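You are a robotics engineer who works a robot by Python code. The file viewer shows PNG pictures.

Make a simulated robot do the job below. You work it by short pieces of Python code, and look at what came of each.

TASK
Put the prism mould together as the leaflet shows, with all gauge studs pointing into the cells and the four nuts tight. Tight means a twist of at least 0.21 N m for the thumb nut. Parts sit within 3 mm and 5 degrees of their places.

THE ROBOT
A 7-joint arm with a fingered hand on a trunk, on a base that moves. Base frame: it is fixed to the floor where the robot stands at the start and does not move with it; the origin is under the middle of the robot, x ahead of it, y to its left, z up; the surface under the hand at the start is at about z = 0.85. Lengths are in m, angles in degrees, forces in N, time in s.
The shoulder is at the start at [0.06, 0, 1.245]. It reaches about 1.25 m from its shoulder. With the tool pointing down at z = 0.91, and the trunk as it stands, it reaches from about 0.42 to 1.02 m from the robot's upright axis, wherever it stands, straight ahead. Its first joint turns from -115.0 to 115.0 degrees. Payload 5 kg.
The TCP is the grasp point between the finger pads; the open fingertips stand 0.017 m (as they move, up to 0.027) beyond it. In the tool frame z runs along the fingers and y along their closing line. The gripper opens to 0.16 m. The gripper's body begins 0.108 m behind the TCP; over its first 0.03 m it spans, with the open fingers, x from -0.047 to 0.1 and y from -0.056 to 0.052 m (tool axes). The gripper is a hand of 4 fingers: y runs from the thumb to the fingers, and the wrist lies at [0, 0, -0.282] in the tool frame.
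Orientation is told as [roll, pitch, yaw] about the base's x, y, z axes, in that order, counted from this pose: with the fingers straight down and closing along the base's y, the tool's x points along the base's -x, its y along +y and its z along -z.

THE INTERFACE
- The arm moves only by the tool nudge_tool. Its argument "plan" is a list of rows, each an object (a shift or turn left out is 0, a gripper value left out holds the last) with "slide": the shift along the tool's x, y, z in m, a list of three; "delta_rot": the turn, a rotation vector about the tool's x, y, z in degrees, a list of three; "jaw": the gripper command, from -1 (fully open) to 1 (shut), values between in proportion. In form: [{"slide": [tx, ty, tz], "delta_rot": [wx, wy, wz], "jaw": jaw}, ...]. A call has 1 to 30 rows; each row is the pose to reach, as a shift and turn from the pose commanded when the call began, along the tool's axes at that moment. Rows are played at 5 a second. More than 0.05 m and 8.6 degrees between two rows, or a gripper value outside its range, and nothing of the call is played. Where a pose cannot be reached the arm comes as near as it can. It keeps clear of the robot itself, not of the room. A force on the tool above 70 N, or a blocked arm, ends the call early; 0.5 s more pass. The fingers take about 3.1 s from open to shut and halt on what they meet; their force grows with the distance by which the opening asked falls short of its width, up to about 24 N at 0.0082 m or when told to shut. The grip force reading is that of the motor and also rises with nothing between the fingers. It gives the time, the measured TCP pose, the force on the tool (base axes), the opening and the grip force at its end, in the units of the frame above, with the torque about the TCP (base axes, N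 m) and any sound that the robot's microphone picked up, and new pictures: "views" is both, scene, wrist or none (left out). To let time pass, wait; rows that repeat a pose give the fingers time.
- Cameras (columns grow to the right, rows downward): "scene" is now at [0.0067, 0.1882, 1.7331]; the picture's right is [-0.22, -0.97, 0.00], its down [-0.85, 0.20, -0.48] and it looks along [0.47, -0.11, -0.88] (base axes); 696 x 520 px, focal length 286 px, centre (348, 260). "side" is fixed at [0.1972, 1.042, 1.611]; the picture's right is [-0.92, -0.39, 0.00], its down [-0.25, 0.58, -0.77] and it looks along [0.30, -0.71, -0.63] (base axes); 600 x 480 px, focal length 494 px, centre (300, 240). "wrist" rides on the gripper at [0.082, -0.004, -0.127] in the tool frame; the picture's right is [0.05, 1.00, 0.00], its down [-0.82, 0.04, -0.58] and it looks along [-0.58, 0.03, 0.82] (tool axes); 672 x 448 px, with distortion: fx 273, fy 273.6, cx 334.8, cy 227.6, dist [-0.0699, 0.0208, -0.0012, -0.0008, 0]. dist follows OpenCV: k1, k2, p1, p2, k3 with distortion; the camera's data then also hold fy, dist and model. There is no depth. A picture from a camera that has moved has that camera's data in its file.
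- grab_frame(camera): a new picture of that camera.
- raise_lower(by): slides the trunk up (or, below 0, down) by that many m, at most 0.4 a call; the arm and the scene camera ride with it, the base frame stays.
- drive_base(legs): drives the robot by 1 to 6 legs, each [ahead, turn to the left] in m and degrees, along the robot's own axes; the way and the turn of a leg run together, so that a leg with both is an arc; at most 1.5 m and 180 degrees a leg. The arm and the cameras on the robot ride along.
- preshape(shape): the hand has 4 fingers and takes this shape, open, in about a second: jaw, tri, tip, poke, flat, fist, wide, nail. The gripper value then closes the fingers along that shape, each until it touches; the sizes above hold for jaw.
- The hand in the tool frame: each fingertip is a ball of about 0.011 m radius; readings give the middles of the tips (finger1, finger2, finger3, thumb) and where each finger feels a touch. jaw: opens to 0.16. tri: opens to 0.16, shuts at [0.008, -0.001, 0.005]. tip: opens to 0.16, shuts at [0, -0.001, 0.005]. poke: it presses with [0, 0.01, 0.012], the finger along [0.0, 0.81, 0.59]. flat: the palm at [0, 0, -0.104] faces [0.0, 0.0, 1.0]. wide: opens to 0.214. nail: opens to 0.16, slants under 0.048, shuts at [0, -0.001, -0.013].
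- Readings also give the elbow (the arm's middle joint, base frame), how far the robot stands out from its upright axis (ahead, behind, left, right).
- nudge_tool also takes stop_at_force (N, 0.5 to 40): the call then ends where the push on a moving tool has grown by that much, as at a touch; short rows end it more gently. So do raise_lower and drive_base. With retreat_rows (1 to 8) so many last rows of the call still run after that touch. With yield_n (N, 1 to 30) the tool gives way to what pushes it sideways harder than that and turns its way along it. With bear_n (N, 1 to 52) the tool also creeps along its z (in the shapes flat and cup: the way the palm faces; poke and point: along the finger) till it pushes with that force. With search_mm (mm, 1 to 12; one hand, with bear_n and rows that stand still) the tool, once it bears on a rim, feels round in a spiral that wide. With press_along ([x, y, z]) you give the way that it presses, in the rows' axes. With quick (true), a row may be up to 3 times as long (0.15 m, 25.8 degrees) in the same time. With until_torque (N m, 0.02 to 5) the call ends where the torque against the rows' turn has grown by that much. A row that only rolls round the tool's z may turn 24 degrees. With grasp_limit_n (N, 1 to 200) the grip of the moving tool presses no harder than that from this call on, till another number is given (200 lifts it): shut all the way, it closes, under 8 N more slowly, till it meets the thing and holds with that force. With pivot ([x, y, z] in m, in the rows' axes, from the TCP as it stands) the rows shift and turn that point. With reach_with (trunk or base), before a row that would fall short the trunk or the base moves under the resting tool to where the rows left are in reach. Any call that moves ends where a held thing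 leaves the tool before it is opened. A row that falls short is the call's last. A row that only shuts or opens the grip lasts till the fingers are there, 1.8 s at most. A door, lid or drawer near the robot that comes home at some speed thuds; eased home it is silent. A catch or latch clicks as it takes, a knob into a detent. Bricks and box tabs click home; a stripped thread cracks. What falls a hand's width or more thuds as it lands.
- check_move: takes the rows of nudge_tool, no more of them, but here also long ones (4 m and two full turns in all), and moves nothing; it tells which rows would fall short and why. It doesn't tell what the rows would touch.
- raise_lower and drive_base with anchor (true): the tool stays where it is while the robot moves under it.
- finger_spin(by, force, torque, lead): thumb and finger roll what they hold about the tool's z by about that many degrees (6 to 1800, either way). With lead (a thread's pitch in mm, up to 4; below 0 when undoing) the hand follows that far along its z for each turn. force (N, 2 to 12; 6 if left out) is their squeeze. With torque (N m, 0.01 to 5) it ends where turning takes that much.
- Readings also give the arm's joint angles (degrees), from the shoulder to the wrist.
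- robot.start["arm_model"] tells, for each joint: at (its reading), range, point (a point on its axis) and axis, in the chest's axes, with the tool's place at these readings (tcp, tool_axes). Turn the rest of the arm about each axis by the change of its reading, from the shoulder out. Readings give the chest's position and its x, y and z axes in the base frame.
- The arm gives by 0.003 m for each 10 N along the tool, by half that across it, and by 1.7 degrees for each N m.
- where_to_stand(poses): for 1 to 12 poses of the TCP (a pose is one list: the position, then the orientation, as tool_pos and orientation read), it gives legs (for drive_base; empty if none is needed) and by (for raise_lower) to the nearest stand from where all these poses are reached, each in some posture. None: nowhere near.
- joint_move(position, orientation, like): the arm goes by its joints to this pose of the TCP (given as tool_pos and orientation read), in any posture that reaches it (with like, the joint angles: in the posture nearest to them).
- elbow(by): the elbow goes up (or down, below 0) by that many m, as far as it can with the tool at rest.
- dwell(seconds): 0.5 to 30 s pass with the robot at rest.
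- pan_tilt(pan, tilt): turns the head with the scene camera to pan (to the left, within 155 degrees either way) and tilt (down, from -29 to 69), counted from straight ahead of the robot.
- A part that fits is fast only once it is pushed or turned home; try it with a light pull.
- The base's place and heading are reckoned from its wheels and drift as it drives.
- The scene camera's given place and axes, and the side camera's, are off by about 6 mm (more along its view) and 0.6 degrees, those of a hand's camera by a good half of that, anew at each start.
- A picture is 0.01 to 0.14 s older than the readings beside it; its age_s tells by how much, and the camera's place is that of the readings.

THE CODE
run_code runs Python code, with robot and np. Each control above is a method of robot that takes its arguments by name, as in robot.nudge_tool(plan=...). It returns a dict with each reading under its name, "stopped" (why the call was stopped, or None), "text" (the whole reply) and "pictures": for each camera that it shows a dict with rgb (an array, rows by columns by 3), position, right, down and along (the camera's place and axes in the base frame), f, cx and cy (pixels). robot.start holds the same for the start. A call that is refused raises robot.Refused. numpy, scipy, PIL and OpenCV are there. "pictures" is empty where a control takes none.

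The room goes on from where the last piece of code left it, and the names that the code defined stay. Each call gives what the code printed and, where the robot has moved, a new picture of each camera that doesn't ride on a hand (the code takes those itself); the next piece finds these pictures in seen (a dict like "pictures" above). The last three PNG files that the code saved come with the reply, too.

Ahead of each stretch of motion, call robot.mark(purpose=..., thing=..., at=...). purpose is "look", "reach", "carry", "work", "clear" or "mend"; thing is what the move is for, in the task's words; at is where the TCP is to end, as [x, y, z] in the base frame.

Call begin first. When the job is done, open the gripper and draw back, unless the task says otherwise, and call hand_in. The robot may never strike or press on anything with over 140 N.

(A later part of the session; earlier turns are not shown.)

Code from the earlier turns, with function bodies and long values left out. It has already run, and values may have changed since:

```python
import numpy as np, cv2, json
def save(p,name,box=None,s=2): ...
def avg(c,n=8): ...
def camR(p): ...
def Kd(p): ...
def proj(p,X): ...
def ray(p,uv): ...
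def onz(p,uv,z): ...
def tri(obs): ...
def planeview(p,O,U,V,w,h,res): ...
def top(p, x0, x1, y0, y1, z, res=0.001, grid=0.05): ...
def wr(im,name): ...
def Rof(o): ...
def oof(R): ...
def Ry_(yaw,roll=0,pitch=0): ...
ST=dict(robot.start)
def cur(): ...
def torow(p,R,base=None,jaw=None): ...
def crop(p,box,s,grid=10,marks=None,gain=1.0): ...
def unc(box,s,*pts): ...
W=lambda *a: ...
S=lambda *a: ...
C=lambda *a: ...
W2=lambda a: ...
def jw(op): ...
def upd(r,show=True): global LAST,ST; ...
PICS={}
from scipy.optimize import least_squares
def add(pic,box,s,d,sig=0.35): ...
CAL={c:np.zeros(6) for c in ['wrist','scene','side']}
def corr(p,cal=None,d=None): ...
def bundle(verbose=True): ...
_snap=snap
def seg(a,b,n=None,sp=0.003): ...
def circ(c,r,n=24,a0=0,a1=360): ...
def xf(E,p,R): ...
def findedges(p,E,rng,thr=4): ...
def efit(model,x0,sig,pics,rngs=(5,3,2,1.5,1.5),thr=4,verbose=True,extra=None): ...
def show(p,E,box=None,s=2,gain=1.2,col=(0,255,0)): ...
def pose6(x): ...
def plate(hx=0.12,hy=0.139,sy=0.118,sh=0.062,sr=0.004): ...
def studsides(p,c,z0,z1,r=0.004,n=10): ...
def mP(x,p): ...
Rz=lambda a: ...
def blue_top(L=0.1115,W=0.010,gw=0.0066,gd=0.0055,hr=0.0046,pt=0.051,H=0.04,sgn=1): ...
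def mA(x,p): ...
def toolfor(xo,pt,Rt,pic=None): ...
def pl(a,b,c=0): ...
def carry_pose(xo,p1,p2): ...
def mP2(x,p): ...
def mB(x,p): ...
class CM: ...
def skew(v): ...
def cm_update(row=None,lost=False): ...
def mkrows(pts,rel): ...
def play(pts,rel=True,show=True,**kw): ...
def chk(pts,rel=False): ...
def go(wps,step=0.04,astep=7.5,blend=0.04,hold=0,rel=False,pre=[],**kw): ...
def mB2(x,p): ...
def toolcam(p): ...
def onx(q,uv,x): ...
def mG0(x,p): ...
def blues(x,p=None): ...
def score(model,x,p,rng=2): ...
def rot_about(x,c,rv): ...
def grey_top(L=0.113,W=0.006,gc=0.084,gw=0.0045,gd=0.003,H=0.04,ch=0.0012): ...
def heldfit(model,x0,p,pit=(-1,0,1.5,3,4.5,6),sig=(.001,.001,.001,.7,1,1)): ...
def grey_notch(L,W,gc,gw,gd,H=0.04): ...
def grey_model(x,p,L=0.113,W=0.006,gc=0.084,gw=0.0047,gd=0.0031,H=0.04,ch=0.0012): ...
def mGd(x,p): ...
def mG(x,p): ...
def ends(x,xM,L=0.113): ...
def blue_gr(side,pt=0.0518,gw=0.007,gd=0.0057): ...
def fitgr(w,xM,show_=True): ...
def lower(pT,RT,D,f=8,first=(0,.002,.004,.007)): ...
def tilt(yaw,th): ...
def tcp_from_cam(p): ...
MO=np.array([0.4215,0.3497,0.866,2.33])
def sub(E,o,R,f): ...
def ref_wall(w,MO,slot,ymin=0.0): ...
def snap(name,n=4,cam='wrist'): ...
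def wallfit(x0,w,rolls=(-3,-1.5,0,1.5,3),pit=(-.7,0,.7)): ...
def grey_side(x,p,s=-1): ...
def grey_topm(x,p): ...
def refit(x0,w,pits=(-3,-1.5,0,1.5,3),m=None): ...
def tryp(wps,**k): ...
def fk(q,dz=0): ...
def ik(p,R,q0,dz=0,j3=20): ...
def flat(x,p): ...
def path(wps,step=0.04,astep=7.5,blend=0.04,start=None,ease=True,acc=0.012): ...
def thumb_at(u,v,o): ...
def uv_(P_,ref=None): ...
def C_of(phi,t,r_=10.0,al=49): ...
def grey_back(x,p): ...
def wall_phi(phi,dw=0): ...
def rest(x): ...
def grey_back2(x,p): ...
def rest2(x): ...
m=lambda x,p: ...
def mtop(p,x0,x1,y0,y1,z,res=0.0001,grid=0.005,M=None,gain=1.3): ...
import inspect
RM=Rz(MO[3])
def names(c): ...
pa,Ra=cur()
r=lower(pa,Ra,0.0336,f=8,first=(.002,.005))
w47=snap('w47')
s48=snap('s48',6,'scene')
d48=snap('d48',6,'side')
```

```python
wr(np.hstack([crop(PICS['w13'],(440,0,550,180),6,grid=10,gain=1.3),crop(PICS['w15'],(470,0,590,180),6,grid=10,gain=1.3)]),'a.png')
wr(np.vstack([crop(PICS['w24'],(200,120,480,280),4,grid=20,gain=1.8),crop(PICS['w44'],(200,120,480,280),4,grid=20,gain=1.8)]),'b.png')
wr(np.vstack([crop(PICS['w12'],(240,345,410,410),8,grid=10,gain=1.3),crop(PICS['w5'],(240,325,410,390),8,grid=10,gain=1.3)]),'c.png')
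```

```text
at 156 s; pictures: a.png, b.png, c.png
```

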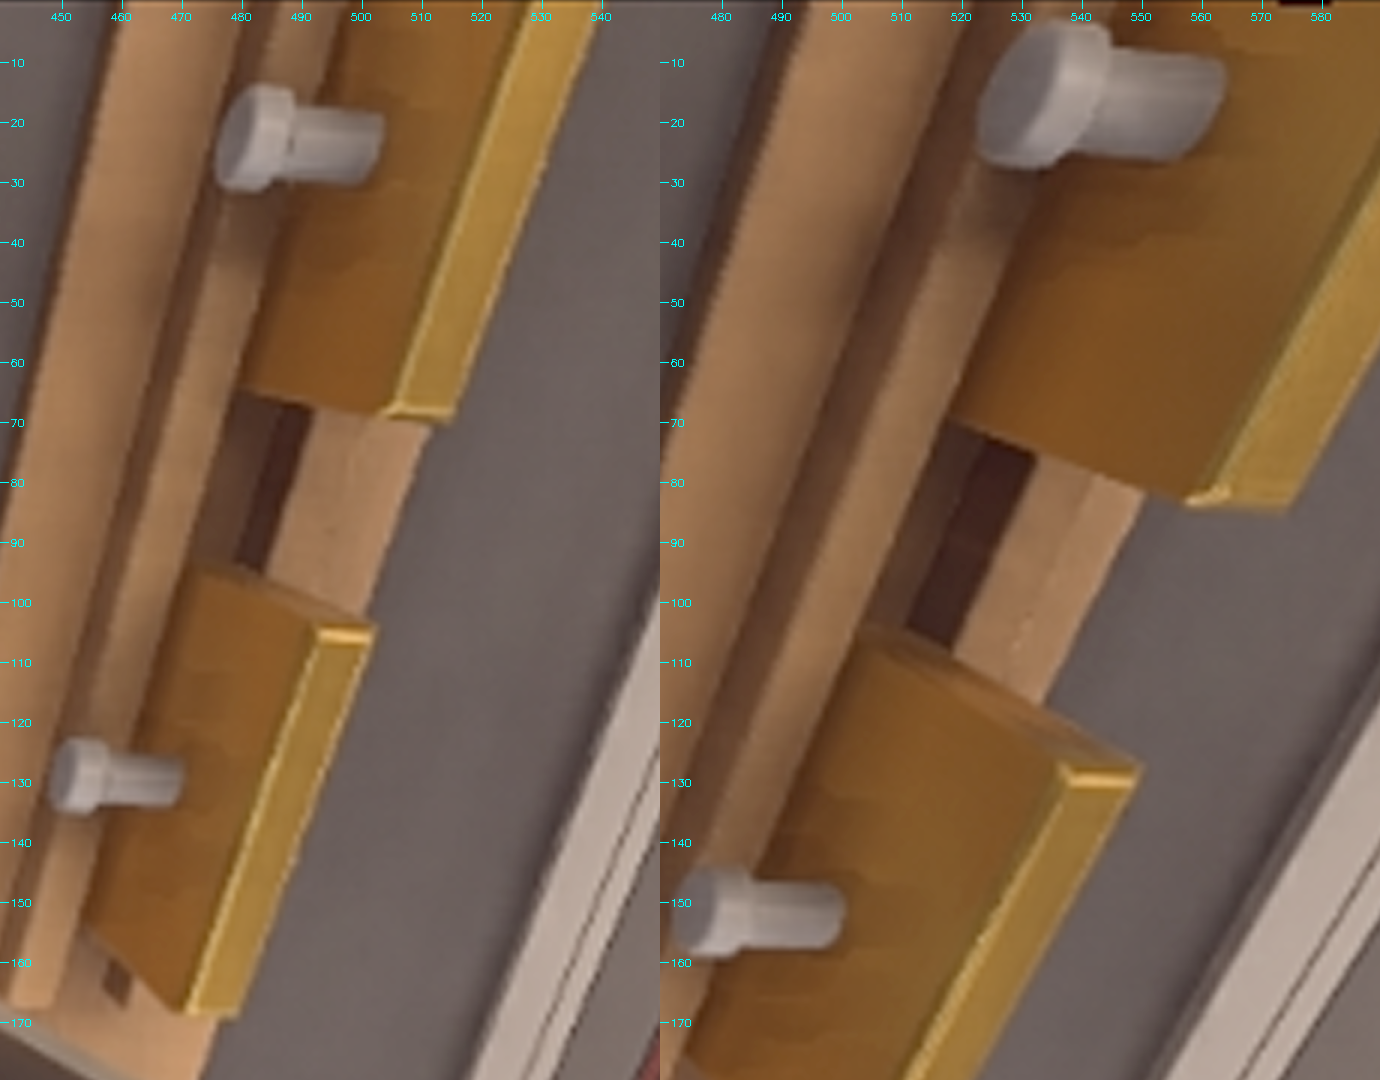

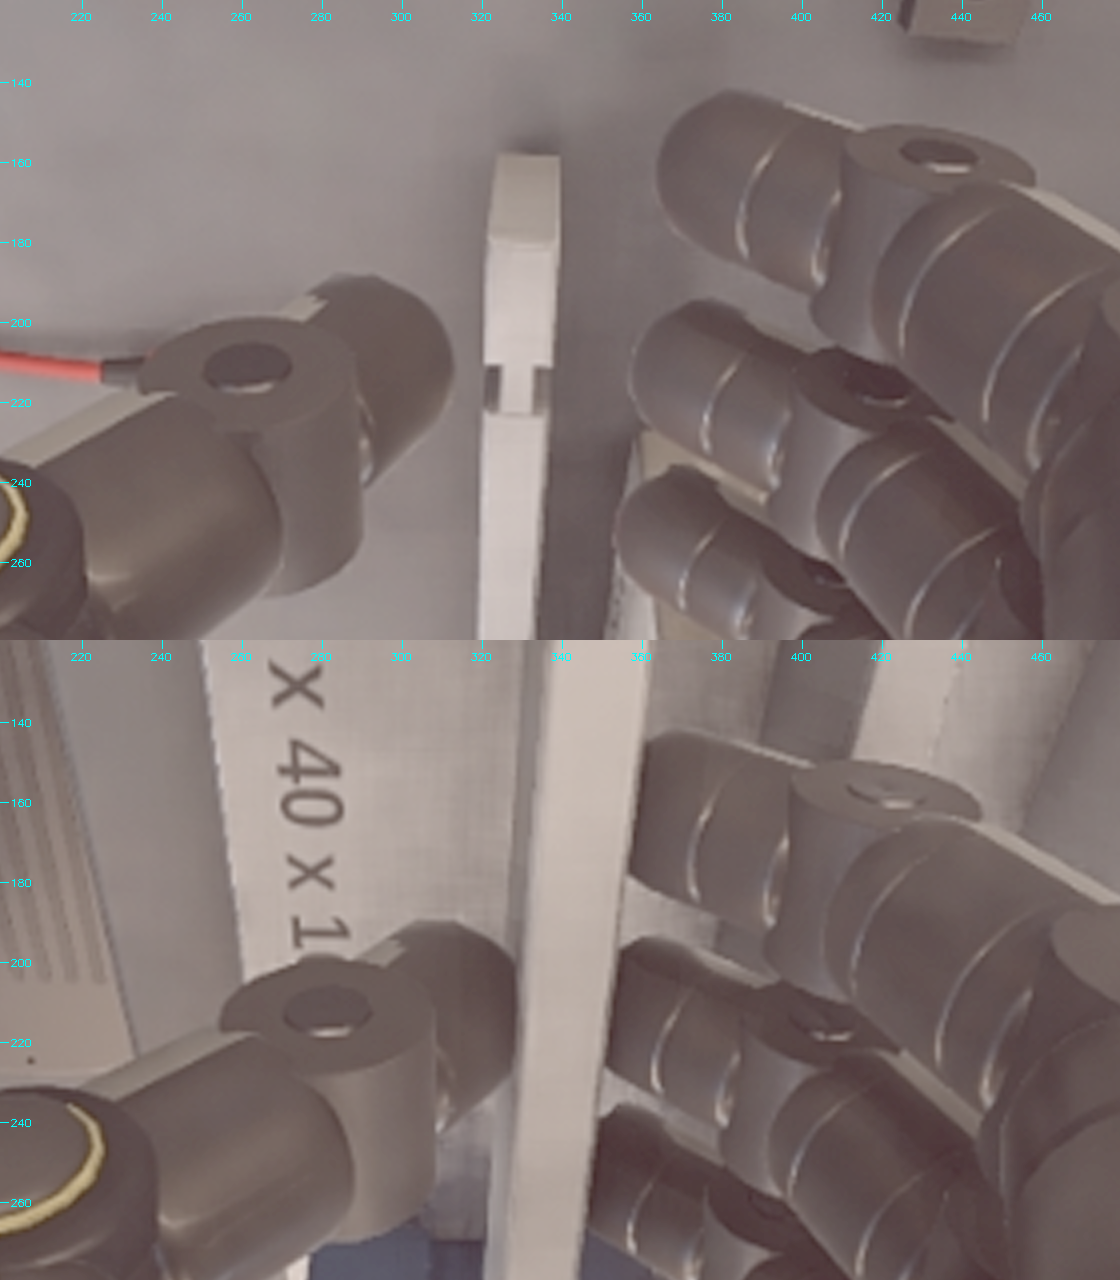

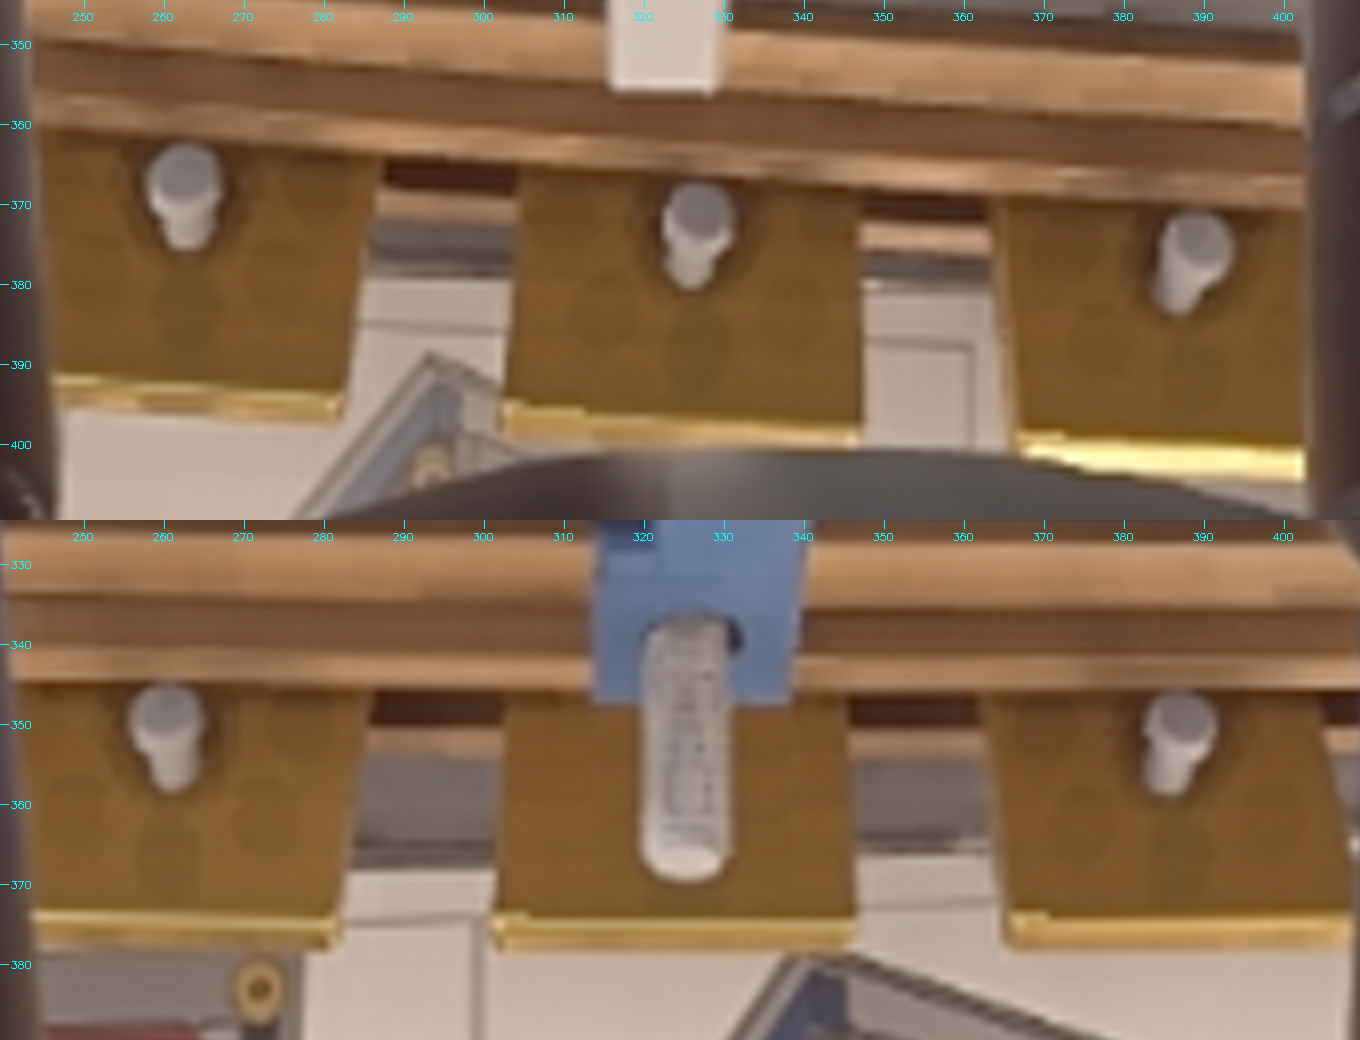

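```python
Q=PICS
print('stud1 head',tri([(Q['w13'],(451.3,129)),(Q['w15'],(476.5,152)),(Q['w5'],(260.3,349))]))
print('stud1 base',tri([(Q['w13'],(467.5,129.7)),(Q['w15'],(496.5,152)),(Q['w5'],(261.2,355.5))]))
print('stud2 head',tri([(Q['w13'],(480,23.5)),(Q['w15'],(529.5,17))]))
print('top corner +y front',tri([(Q['w13'],(491.5,103.5)),(Q['w15'],(535.5,127)),(Q['w5'],(282.2,373.8))]))
print('top corner +y back',tri([(Q['w13'],(502.5,103.5)),(Q['w15'],(550,127)),(Q['w5'],(281,378.2))]))
for z in (0.894,0.896):
    print(z,[onz(Q['w13'],u,z).round(4).tolist() for u in [(491.5,103.5),(502.5,103.5),(470.5,169),(479,169),(504.5,69.5),(515.5,69.7)]])
    print(z,[onz(Q['w5'],u,z).round(4).tolist() for u in [(282.2,373.8),(301,373.8),(346.8,374),(365,374),(408.5,374)]])
    print(z,[onz(Q['w12'],u,z).round(4).tolist() for u in [(282.7,393.7),(302,394.5),(347.5,397.3),(366.5,398.5)]])
```

```text
stud1 head (array([0.5839, 0.4097, 0.8767]), [array([-0.1, -0.5]), array([ 0.4, -0.6]), array([-0.7,  0.1])])
stud1 base (array([0.5965, 0.4103, 0.8765]), [array([ 0. , -0.2]), array([-0. ,  0.2]), array([-0., -0.])])
stud2 head (array([0.5827, 0.4737, 0.8737]), [array([-0.1,  0.1]), array([ 0.1, -0.1])])
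top corner +y front (array([0.5966, 0.433 , 0.8948]), [array([ 0. , -1.1]), array([ 0.9, -1. ]), array([-1.2,  0.1])])
top corner +y back (array([0.6036, 0.4333, 0.8957]), [array([-0.1,  0.1]), array([0. , 0.6]), array([ 0.4, -0.1])])
0.894 [[0.5974, 0.4323, 0.894], [0.6046, 0.4331, 0.894], [0.6001, 0.387, 0.894], [0.6065, 0.3876, 0.894], [0.5976, 0.4519, 0.894], [0.6044, 0.4526, 0.894]]
0.894 [[0.598, 0.434, 0.894], [0.5968, 0.4526, 0.894], [0.595, 0.4982, 0.894], [0.5944, 0.5166, 0.894], [0.5937, 0.5615, 0.894]]
0.894 [[0.5921, 0.6273, 0.894], [0.5902, 0.6463, 0.894], [0.5887, 0.6919, 0.894], [0.5885, 0.7115, 0.894]]
0.896 [[0.5962, 0.4326, 0.896], [0.6034, 0.4334, 0.896], [0.599, 0.3877, 0.896], [0.6053, 0.3884, 0.896], [0.5964, 0.452, 0.896], [0.6032, 0.4527, 0.896]]
0.896 [[0.5938, 0.4344, 0.896], [0.5926, 0.4527, 0.896], [0.5909, 0.4976, 0.896], [0.5903, 0.5157, 0.896], [0.5896, 0.56, 0.896]]
0.896 [[0.5872, 0.6274, 0.896], [0.5853, 0.6461, 0.896], [0.5838, 0.6909, 0.896], [0.5836, 0.7101, 0.896]]
at 156 s; pictures: none, as the robot has not moved
```

```python
pa,Ra=cur()
robot.mark(purpose='clear',thing='fourth grey wall',at=[float(pa[0]+0.02),float(pa[1]),0.975])
sh=np.array([-0.0015,0,0])
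pts=[(pa+sh*0.5,Ra,0.019),(pa+sh,Ra,0.019),(pa+sh+[0,0,0.001],Ra,0.019),(pa+sh+[0,0,0.006],Ra,0.019),(pa+sh+[0,0,0.016],Ra,0.019),(pa+sh+[0,0,0.032],Ra,0.019),(pa+[0.004,0,0.052],Ra,0.019),(pa+[0.012,0,0.068],Ra,0.019),(pa+[0.02,0,0.077],Ra,0.019)]
r=play(pts)
r=upd(robot.preshape(shape='tip')); print(r['text'])
w48=snap('w48'); save(w48,'a.png',s=2)
print([j['range'] for j in robot.start['arm_model']['joints']] if 'joints' in robot.start['arm_model'] else robot.start['arm_model'])
```

```text
t 159.4 pos [0.3614, 0.3463, 0.9743] ori [4.5, 3.6, -86.2] F [0.1, -0.1, 0.1] M [0.02, 0.01, -0.02] open 0.0181 grip 0.0 stopped None
t 160.3 pos [0.3613, 0.3463, 0.9741] ori [4.6, 3.6, -86.2] F [0.3, 0.2, -0.1] M [-0.01, -0.01, 0.0] open 0.1597 grip 0.0 stopped None
clock: 160.3
tool_pos: [0.3613, 0.3463, 0.9741]
orientation: [4.6, 3.6, -86.2]
wrist_force: [0.3, 0.2, -0.1]
moment: [-0.01, -0.01, 0.0]
opening: 0.1597
gripper_force: 0.0
shape: tip
fingertips: [[0.0302, 0.1205, -0.0118], [0.0, 0.0883, 0.0086], [-0.0304, 0.1209, -0.0123], [0.0001, -0.0886, 0.0056]]
joint angles: [-14.1, 13.7, 38.6, 135.2, -19.3, 29.6, 64.2]
elbow: [0.199, 0.0608, 1.6056]
trunk travel left (down, up): [-0.485, 0.505]
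robot x, y, heading: [0.0, 0.0053, 0.0]
stands out: [0.499, 0.31, 0.442, 0.35]
chest position: [-0.0004, 0.0004, 1.1303]
chest axes: [[1.0, 0.0, 0.0], [0.0, 1.0, -0.0002], [0.0, 0.0002, 1.0]]
head pan, tilt: [-12.9, 61.1]
{'at': [1.86, 37.19, 31.05, 99.05, -23.86, 50.45, -50.51], 'range': [[-112.0, 112.0], [-18.0, 155.0], [-147.0, 147.0], [2.0, 147.0], [-164.0, 164.0], [-115.0, 115.0], [-172.0, 172.0]], 'point': [[0.0599, -0.0002, -0.0999], [0.0599, -0.0002, 0.0001], [0.1503, -0.0031, 0.1194], [0.3916, 0.0113, 0.3754], [0.5099, 0.0861, 0.3121], [0.6964, 0.2397, 0.1126], [0.6964, 0.2397, 0.0426]], 'axis': [[0.0001, 0.0001, -1.0], [0.0325, 0.9995, 0.0001], [0.604, -0.0198, 0.7967], [-0.3829, 0.8696, 0.3118], [0.5953, 0.4903, -0.6366], [-0.6359, 0.7718, -0.0002], [0.0003, 0.0, -1.0]], 'slides': [False, False, False, False, False, False, False], 'tcp': [0.6965, 0.2397, -0.1691], 'tool_axes': [[-1.0, 0.0, -0.0003], [0.0, 1.0, 0.0], [0.0003, 0.0, -1.0]]}
at 160 s; pictures: scene, side, a.png
```

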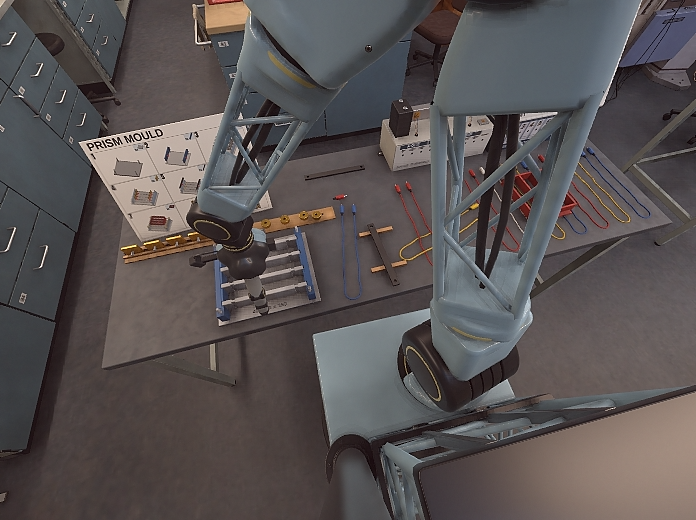

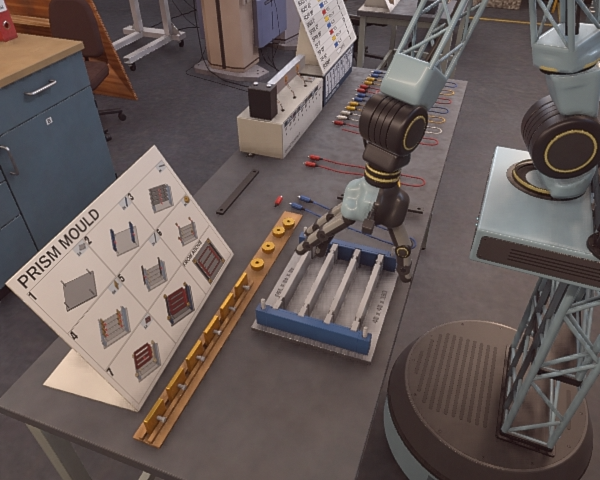

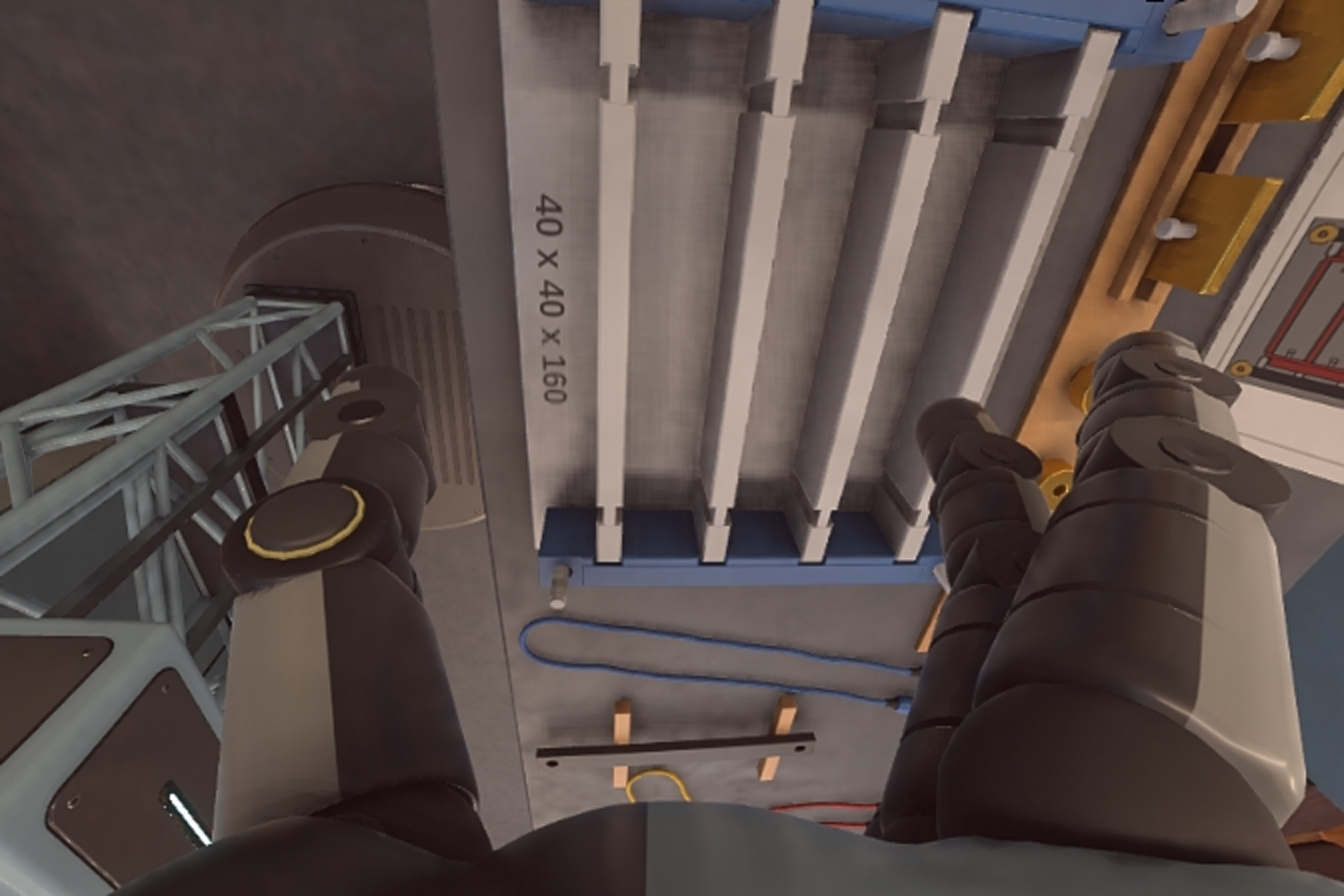

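```python
wr(np.vstack([mtop(w48,-0.095,0.095,0.065,0.115,0.04,res=0.00014,grid=0.01),mtop(w48,-0.095,0.095,-0.125,-0.065,0.04,res=0.00014,grid=0.01)]),'a.png')
PP=np.array([0,-0.001,0.005])
def Rp(yaw,roll=4,pitch=0): return Rof([roll,pitch,yaw])
rack=[np.array([0.6012-0.0405*(y-0.41),y,0.8955]) for y in (0.4105,0.4752,0.539,0.604,0.669,0.733)]
for cx in (-0.052,0,0.052):
    for yaw,cy in ((182.3,0.084),(2.3,-0.084)):
        tg=MO[:3]+RM@[cx,cy,0.075]
        wps=[(np.array([0.5,0.38,0.98]),Rp(2)),(rack[0]+[0,0,0.04],Rp(92.3)),(rack[0],Rp(92.3)),(rack[0]+[0,0,0.06],Rp(92.3)),(tg+[0,0,0.02],Rp(yaw)),(tg-[0,0,0.02],Rp(yaw))]
        pts=path(wps,0.04,7.5,0.01,start=(CM.p,CM.R))
        print(cx,yaw,chk(pts))
```

```text
-0.052 182.3 every row is in reach
-0.052 2.3 every row is in reach
0 182.3 every row is in reach
0 2.3 every row is in reach
0.052 182.3 every row is in reach
0.052 2.3 every row is in reach
at 160 s; pictures: scene, side, a.png
```

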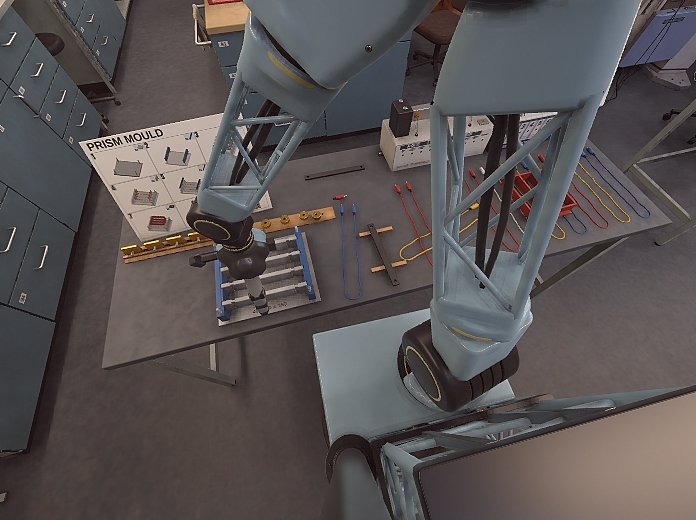

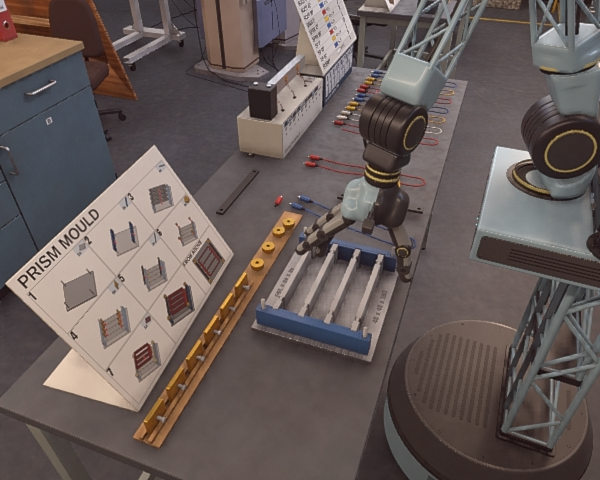

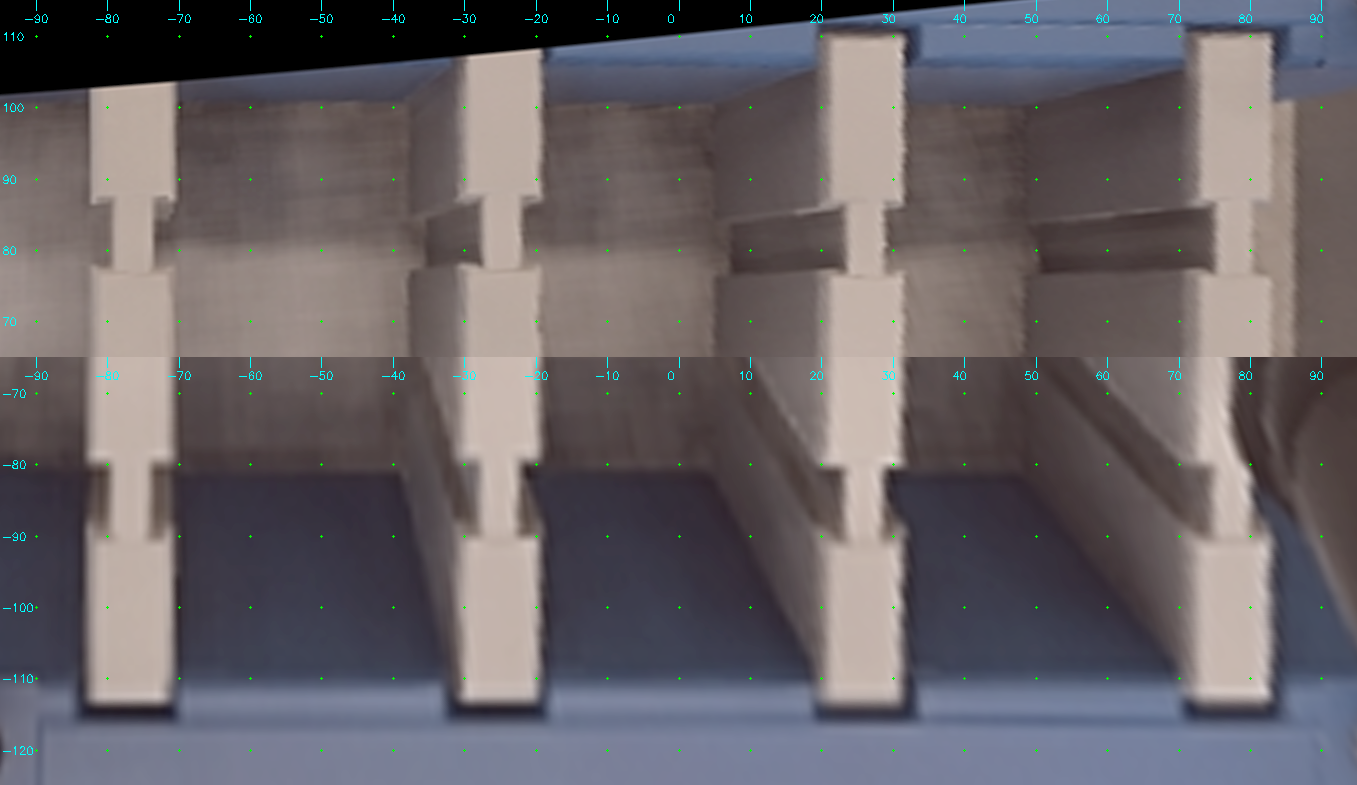

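```python
Rr=Rp(92.3)
hov=rack[0]+[0,0,0.024]-Rr@PP
robot.mark(purpose='reach',thing='first stud plate',at=(rack[0]+[0,0,-0.005]-Rr@PP).tolist())
r=go([(np.array([0.47,0.375,0.985]),Rp(2),0.024),(hov+[-0.012,-0.003,0.035],Rp(86),0.024),(hov,Rr,0.024)],step=0.04,astep=8.3,blend=0.03)
print(r['text'])
w49=snap('w49'); save(w49,'a.png',s=2)
```

```text
t 166.0 pos [0.6014, 0.4094, 0.9219] ori [4.0, -0.1, 92.4] F [0.8, -0.7, -0.2] M [-0.01, 0.0, -0.02] open 0.0246 grip 0.1 stopped None
clock: 166.0
tool_pos: [0.6014, 0.4094, 0.9219]
orientation: [4.0, -0.1, 92.4]
wrist_force: [0.8, -0.7, -0.2]
moment: [-0.01, 0.0, -0.02]
opening: 0.0246
gripper_force: 0.1
shape: tip
fingertips: [[0.0305, 0.122, -0.0133], [-0.0001, 0.0208, 0.0053], [-0.03, 0.125, -0.015], [0.0003, -0.0251, 0.0043]]
joint angles: [5.9, 59.7, 67.1, 97.5, -55.9, 67.5, -105.1]
elbow: [0.504, -0.0053, 1.368]
joints allow a turn about the tool's z of: [360.0, -70.0]
trunk travel left (down, up): [-0.485, 0.505]
robot x, y, heading: [0.0, 0.0053, 0.0]
stands out: [0.685, 0.31, 0.466, 0.35]
chest position: [-0.0002, 0.0006, 1.1302]
chest axes: [[1.0, 0.0, -0.0002], [0.0, 1.0, -0.0004], [0.0002, 0.0004, 1.0]]
head pan, tilt: [-12.9, 61.1]
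at 166 s; pictures: scene, side, a.png
```

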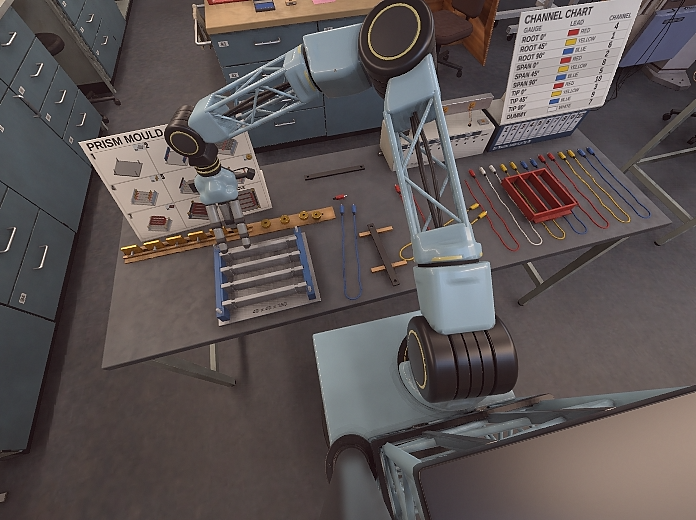

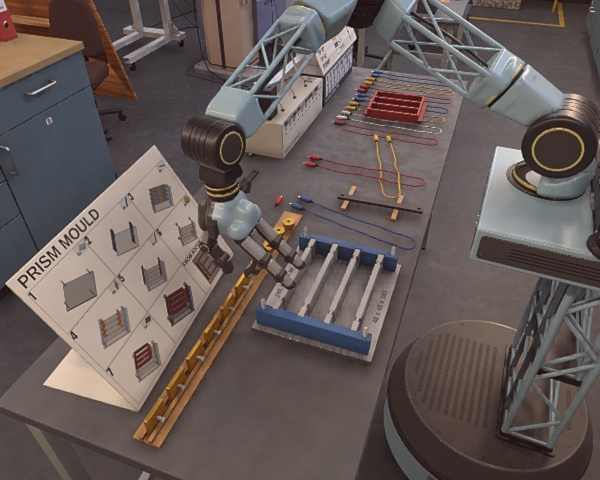

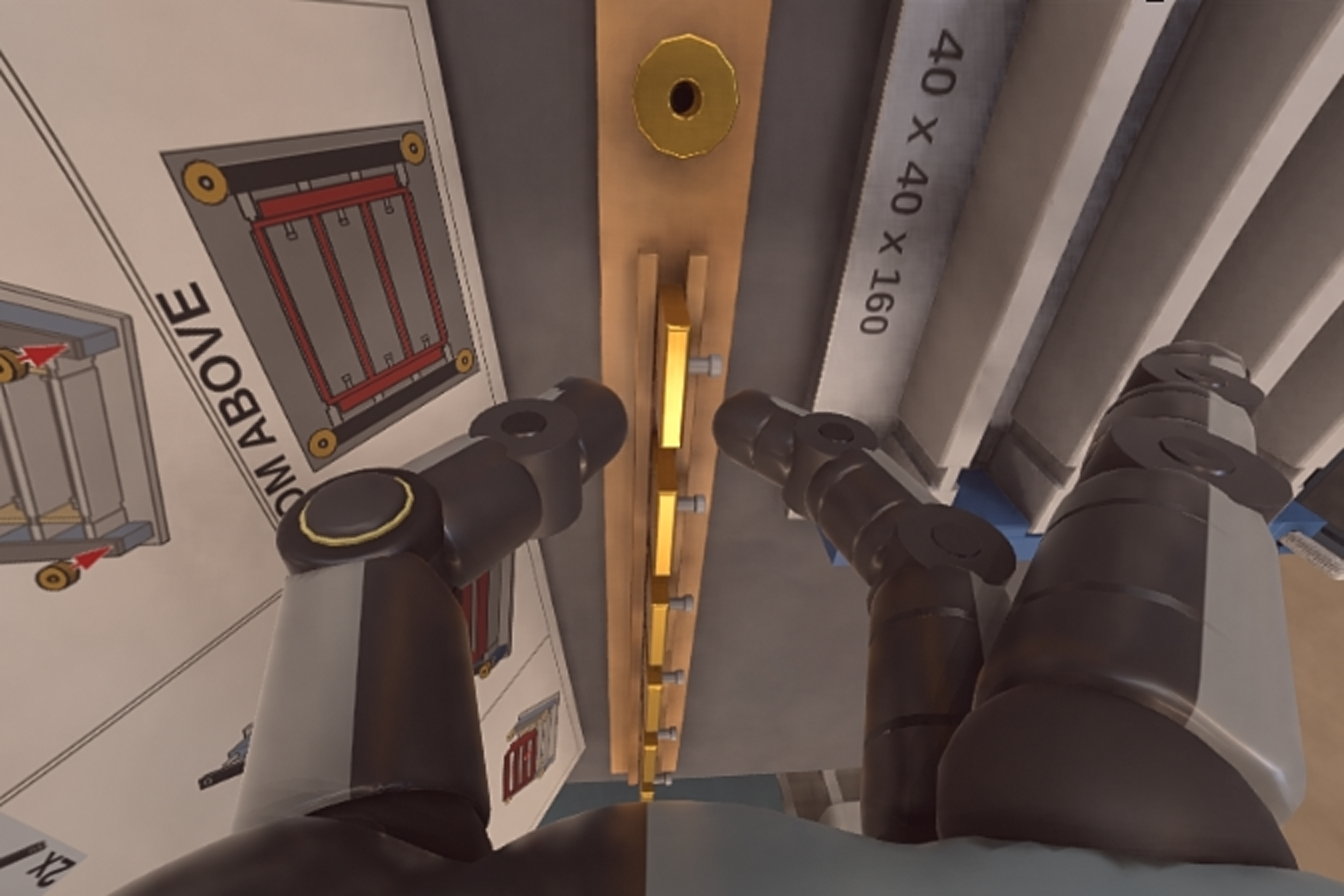

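```python
PW,PT,PH=0.045,0.007,0.040
def plE(x,pic,W_=None,T_=None,parts='all',ch=0.0004):
    W_=PW if W_ is None else W_; T_=PT if T_ is None else T_
    po,Ro=pose6(x); c=Ro.T@(pic['position']-po); a=W_/2; t=T_/2; H=PH
    s=1 if c[0]>0 else -1; E=[]
    for sy in (-1,1):
        E.append(seg([-a+.002,sy*t,H-ch],[a-.002,sy*t,H-ch],sp=0.003))
        E.append(seg([s*a,sy*t,0.012 if parts=='rack' else 0.002],[s*a,sy*t,H-.002],sp=0.003))
    E.append(seg([-s*(a-ch),-t+.001,H-ch],[-s*(a-ch),t-.001,H-ch],n=5))
    if parts!='rack': E.append(seg([s*(a-ch),-t+.001,ch],[s*(a-ch),t-.001,ch],n=5))
    v=c-np.array([0,t+.006,H/2]); v[1]=0; v/=np.linalg.norm(v); u=np.array([v[2],0,-v[0]])
    if parts!='nostud':
      for sg in (-1,1):
        E.append(seg(np.array([0,t+.002,H/2])+sg*u*0.003,np.array([0,t+.007,H/2])+sg*u*0.003,n=3))
        E.append(seg(np.array([0,t+.0095,H/2])+sg*u*0.0042,np.array([0,t+.0125,H/2])+sg*u*0.0042,n=2))
    return xf(np.vstack(E),po,Ro)
x1=np.r_[rack[0]-[0,0,0.04],0,0,92.3]
x1=efit(lambda x,q:plE(x,q,parts='rack'),x1,[.003,.003,.001,4,.3,2],[w49],rngs=(4,3,2,1.5))
wr(np.hstack([crop(w49,(310,115,380,300),6,grid=10),show(w49,plE(x1,w49,parts='rack'),(310,115,380,300),6)]),'a.png')
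wr(top(w49,0.57,0.63,0.37,0.58,0.8955,res=0.00015,grid=0.01),'b.png')
```

```text
fit [ 0.598   0.4121  0.8552  3.0836 -0.0114 91.7361] 
 sd [0.0005 0.0006 0.0009 0.7683 0.2995 0.4937] n 28 med 0.19 inl 0.79
at 166 s; pictures: a.png, b.png
```

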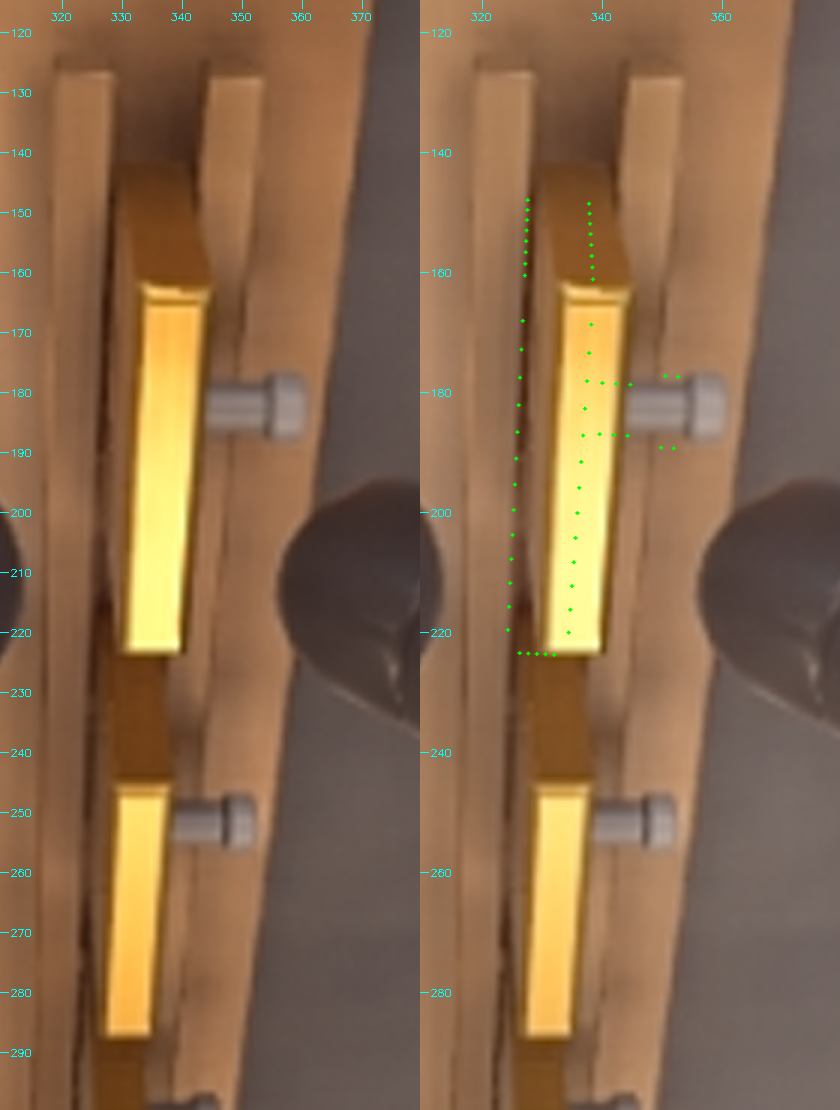

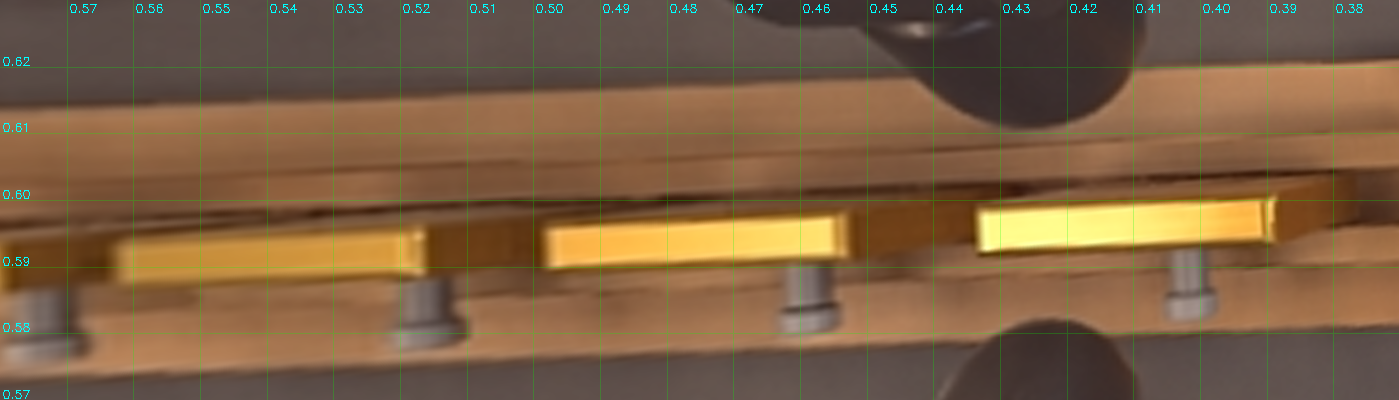

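```python
def ballE(c,pic,r=0.011,n=36):
    v=c-pic['position']; d=np.linalg.norm(v); v/=d; a=np.cross(v,[0,0,1.]); a/=np.linalg.norm(a); b=np.cross(v,a)
    t=np.radians(np.arange(n)*360/n); cc=c-v*r*r/d; rr=r*np.sqrt(1-r*r/d/d)
    return np.c_[cc+rr*(np.cos(t)[:,None]*a+np.sin(t)[:,None]*b),-np.sin(t)[:,None]*a+np.cos(t)[:,None]*b]
ft=np.array(ST['fingertips'])
E=np.vstack([ballE(w49['tcp']+w49['Rt']@ft[i],w49) for i in (1,3)])
def plpts(x,s=-1):
    po,Ro=pose6(x); a=PW/2; t=PT/2
    return np.array([[s*a,-t,PH],[s*a,t,PH],[-s*a,-t,PH],[-s*a,t,PH],[s*a,-t,0],[s*a,t,0],[0,t+0.013,PH/2]])@Ro.T+po
uv=np.array([(332.3,162),(345,163),(329.7,223.6),(340.7,224),(329,141.5),(340,142),(360.7,182.5)])
xx=np.r_[0.597,0.411,0.8555,0,0,92.3]
s_=least_squares(lambda z:np.r_[(proj(w49,plpts(z))-uv).ravel(),(z[2]-0.8555)/0.002,z[4]/0.3],xx); print(s_.x,s_.fun.round(1))
x1=s_.x
wr(show(w49,np.vstack([E,plE(x1,w49)]),(260,125,420,260),8),'a.png')
print(w49['tcp'],w49['tcp_read'],oof(w49['Rt']),w49['position'],CM.p)
print(CAL)
```

```text
[ 0.5956  0.4114  0.8557  0.7163 -0.0512 93.1263] [ 0.5  0.5 -0.6 -0.3  0.9  0.6 -0.   0.2  1.3 -0.3  0.  -0.6 -2.2 -0.3  0.1 -0.2]
[0.6007 0.4091 0.9236] [0.6014 0.4094 0.9219] [ 3.9907 -0.046  92.4222] [0.6152 0.3266 1.0511] [0.6008 0.41   0.9233]
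{'wrist': array([ 2.0548, -0.0773, -1.6765, -0.1647, -0.3495, -0.1361]), 'scene': array([-1.8793, -2.2393, -0.1299, -0.0932, -0.2932, -0.0583]), 'side': array([-1.7309,  3.5862,  0.1215, -0.0876, -0.0561,  0.183 ])}
at 166 s; pictures: a.png
```

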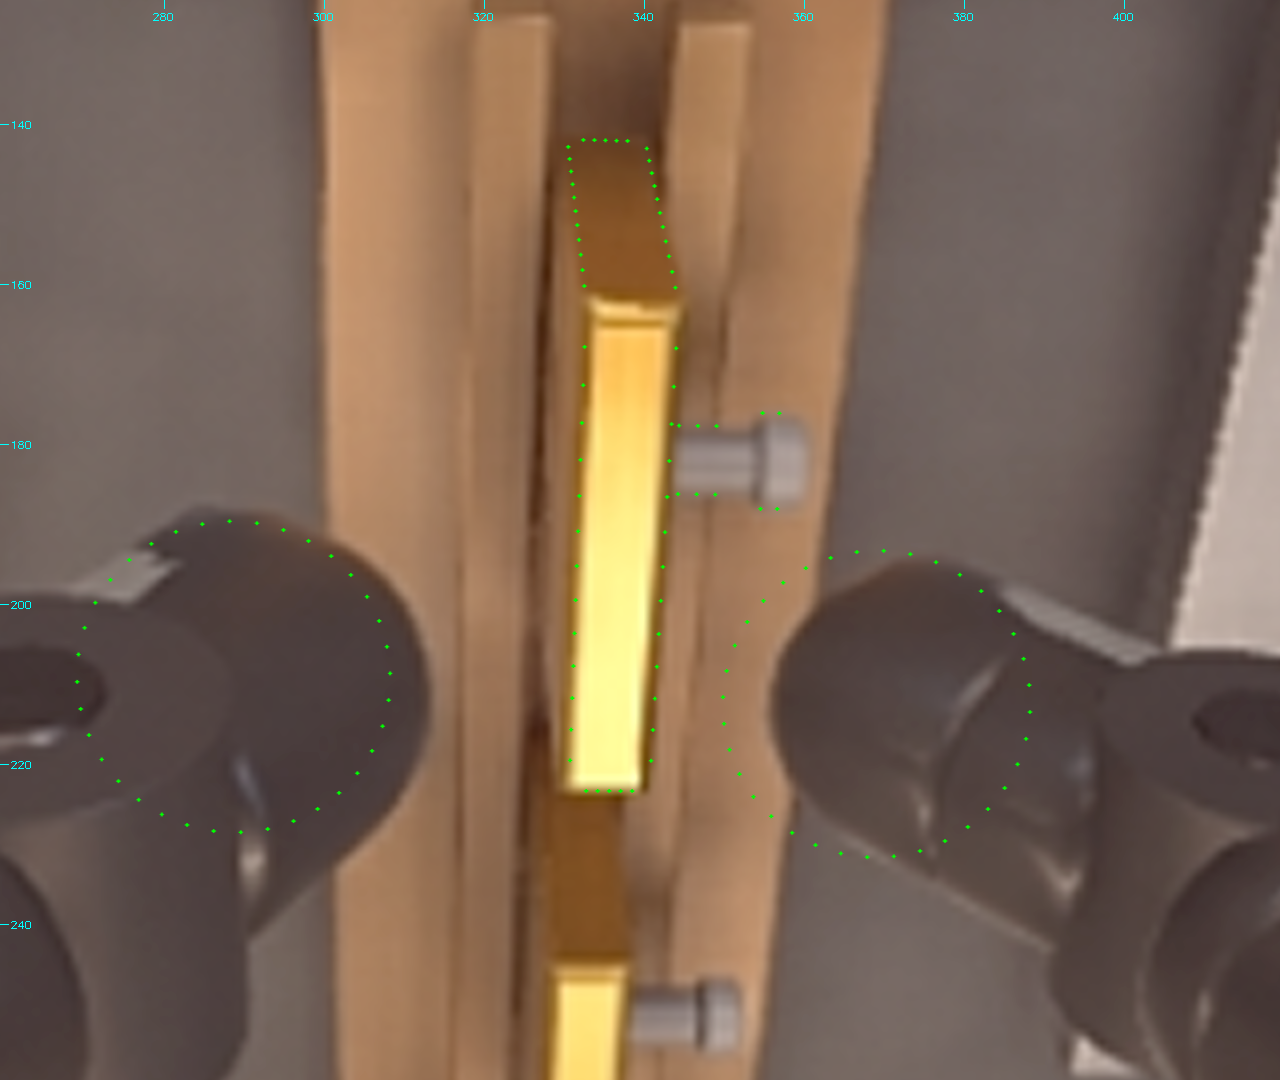

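```python
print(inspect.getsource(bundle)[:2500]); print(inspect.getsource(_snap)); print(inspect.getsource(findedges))
FT={'w49':ft,'w48':np.array([[0.0302,0.1205,-0.0118],[0.0,0.0883,0.0086],[-0.0304,0.1209,-0.0123],[0.0001,-0.0886,0.0056]]),
    'w47':np.array([[0.0299,0.0159,0.0067],[-0.0004,0.0152,0.0062],[-0.0303,0.0145,0.0056],[0.0004,-0.0135,0.0039]])}
q=w48; E=np.vstack([ballE(q['tcp']+q['Rt']@FT['w48'][i],q) for i in (0,1,3)])
a=show(q,E,(140,150,640,270),2.8,gain=1.6)
q=w47; E=np.vstack([ballE(q['tcp']+q['Rt']@FT['w47'][i],q) for i in (0,1,2,3)])
b=show(q,E,(240,125,440,285),7,gain=1.6)
wr(a,'a.png'); wr(b,'b.png')
print(CM.off, w49['Rt'].T@(w49['position']-w49['tcp']))
```

```text
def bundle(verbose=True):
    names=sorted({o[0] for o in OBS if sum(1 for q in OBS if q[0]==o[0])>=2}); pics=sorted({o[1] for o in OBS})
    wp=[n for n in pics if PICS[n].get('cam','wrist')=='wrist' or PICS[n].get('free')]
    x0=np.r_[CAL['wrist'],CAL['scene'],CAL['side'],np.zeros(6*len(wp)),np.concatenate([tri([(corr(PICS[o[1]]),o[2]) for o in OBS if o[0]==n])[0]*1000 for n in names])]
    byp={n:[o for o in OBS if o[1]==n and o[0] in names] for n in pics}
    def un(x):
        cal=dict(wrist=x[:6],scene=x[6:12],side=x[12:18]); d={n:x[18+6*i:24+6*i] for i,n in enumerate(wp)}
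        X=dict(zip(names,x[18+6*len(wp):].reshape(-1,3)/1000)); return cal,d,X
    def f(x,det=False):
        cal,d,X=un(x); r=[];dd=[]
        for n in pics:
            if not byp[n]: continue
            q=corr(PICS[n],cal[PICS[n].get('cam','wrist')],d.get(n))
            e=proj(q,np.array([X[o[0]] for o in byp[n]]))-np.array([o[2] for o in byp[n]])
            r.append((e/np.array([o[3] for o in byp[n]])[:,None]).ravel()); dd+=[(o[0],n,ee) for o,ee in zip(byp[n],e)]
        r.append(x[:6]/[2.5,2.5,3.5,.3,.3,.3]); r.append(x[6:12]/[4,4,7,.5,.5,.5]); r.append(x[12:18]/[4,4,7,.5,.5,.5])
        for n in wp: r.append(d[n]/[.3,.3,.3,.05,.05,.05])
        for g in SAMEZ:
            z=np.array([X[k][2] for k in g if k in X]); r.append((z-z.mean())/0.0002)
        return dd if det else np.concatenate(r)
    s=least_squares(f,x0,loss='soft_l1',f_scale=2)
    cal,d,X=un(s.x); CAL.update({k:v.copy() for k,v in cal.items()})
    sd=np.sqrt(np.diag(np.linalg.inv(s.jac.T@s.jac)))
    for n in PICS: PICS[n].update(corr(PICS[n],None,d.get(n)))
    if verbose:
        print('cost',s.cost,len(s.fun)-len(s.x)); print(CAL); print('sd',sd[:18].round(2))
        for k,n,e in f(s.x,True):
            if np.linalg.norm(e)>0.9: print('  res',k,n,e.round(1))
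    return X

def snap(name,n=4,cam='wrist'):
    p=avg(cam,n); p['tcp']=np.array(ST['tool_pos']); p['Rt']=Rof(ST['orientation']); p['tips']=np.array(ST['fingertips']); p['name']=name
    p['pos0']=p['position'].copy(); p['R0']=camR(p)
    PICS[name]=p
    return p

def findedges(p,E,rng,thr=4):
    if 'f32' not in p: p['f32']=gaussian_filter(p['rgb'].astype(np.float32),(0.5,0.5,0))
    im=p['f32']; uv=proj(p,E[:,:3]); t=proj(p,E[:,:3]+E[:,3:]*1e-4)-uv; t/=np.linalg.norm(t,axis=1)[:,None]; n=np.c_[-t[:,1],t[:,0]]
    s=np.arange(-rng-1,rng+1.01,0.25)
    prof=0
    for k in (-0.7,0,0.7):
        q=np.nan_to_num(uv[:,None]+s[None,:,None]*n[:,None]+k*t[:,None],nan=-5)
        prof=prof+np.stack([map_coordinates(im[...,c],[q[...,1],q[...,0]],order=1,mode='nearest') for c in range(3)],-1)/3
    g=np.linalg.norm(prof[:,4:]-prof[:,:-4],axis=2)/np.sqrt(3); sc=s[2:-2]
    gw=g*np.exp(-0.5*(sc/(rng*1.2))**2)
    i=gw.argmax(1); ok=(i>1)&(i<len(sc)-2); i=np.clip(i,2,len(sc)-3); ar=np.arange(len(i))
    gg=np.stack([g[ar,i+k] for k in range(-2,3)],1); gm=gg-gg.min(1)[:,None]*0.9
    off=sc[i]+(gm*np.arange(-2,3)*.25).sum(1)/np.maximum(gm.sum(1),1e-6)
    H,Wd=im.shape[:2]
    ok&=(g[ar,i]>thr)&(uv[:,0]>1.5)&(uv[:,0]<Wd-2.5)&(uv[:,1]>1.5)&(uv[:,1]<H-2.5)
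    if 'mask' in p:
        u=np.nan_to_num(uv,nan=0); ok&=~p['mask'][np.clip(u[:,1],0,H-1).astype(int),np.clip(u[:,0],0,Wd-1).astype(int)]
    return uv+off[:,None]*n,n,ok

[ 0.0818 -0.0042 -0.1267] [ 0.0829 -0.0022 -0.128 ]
at 166 s; pictures: a.png, b.png
```

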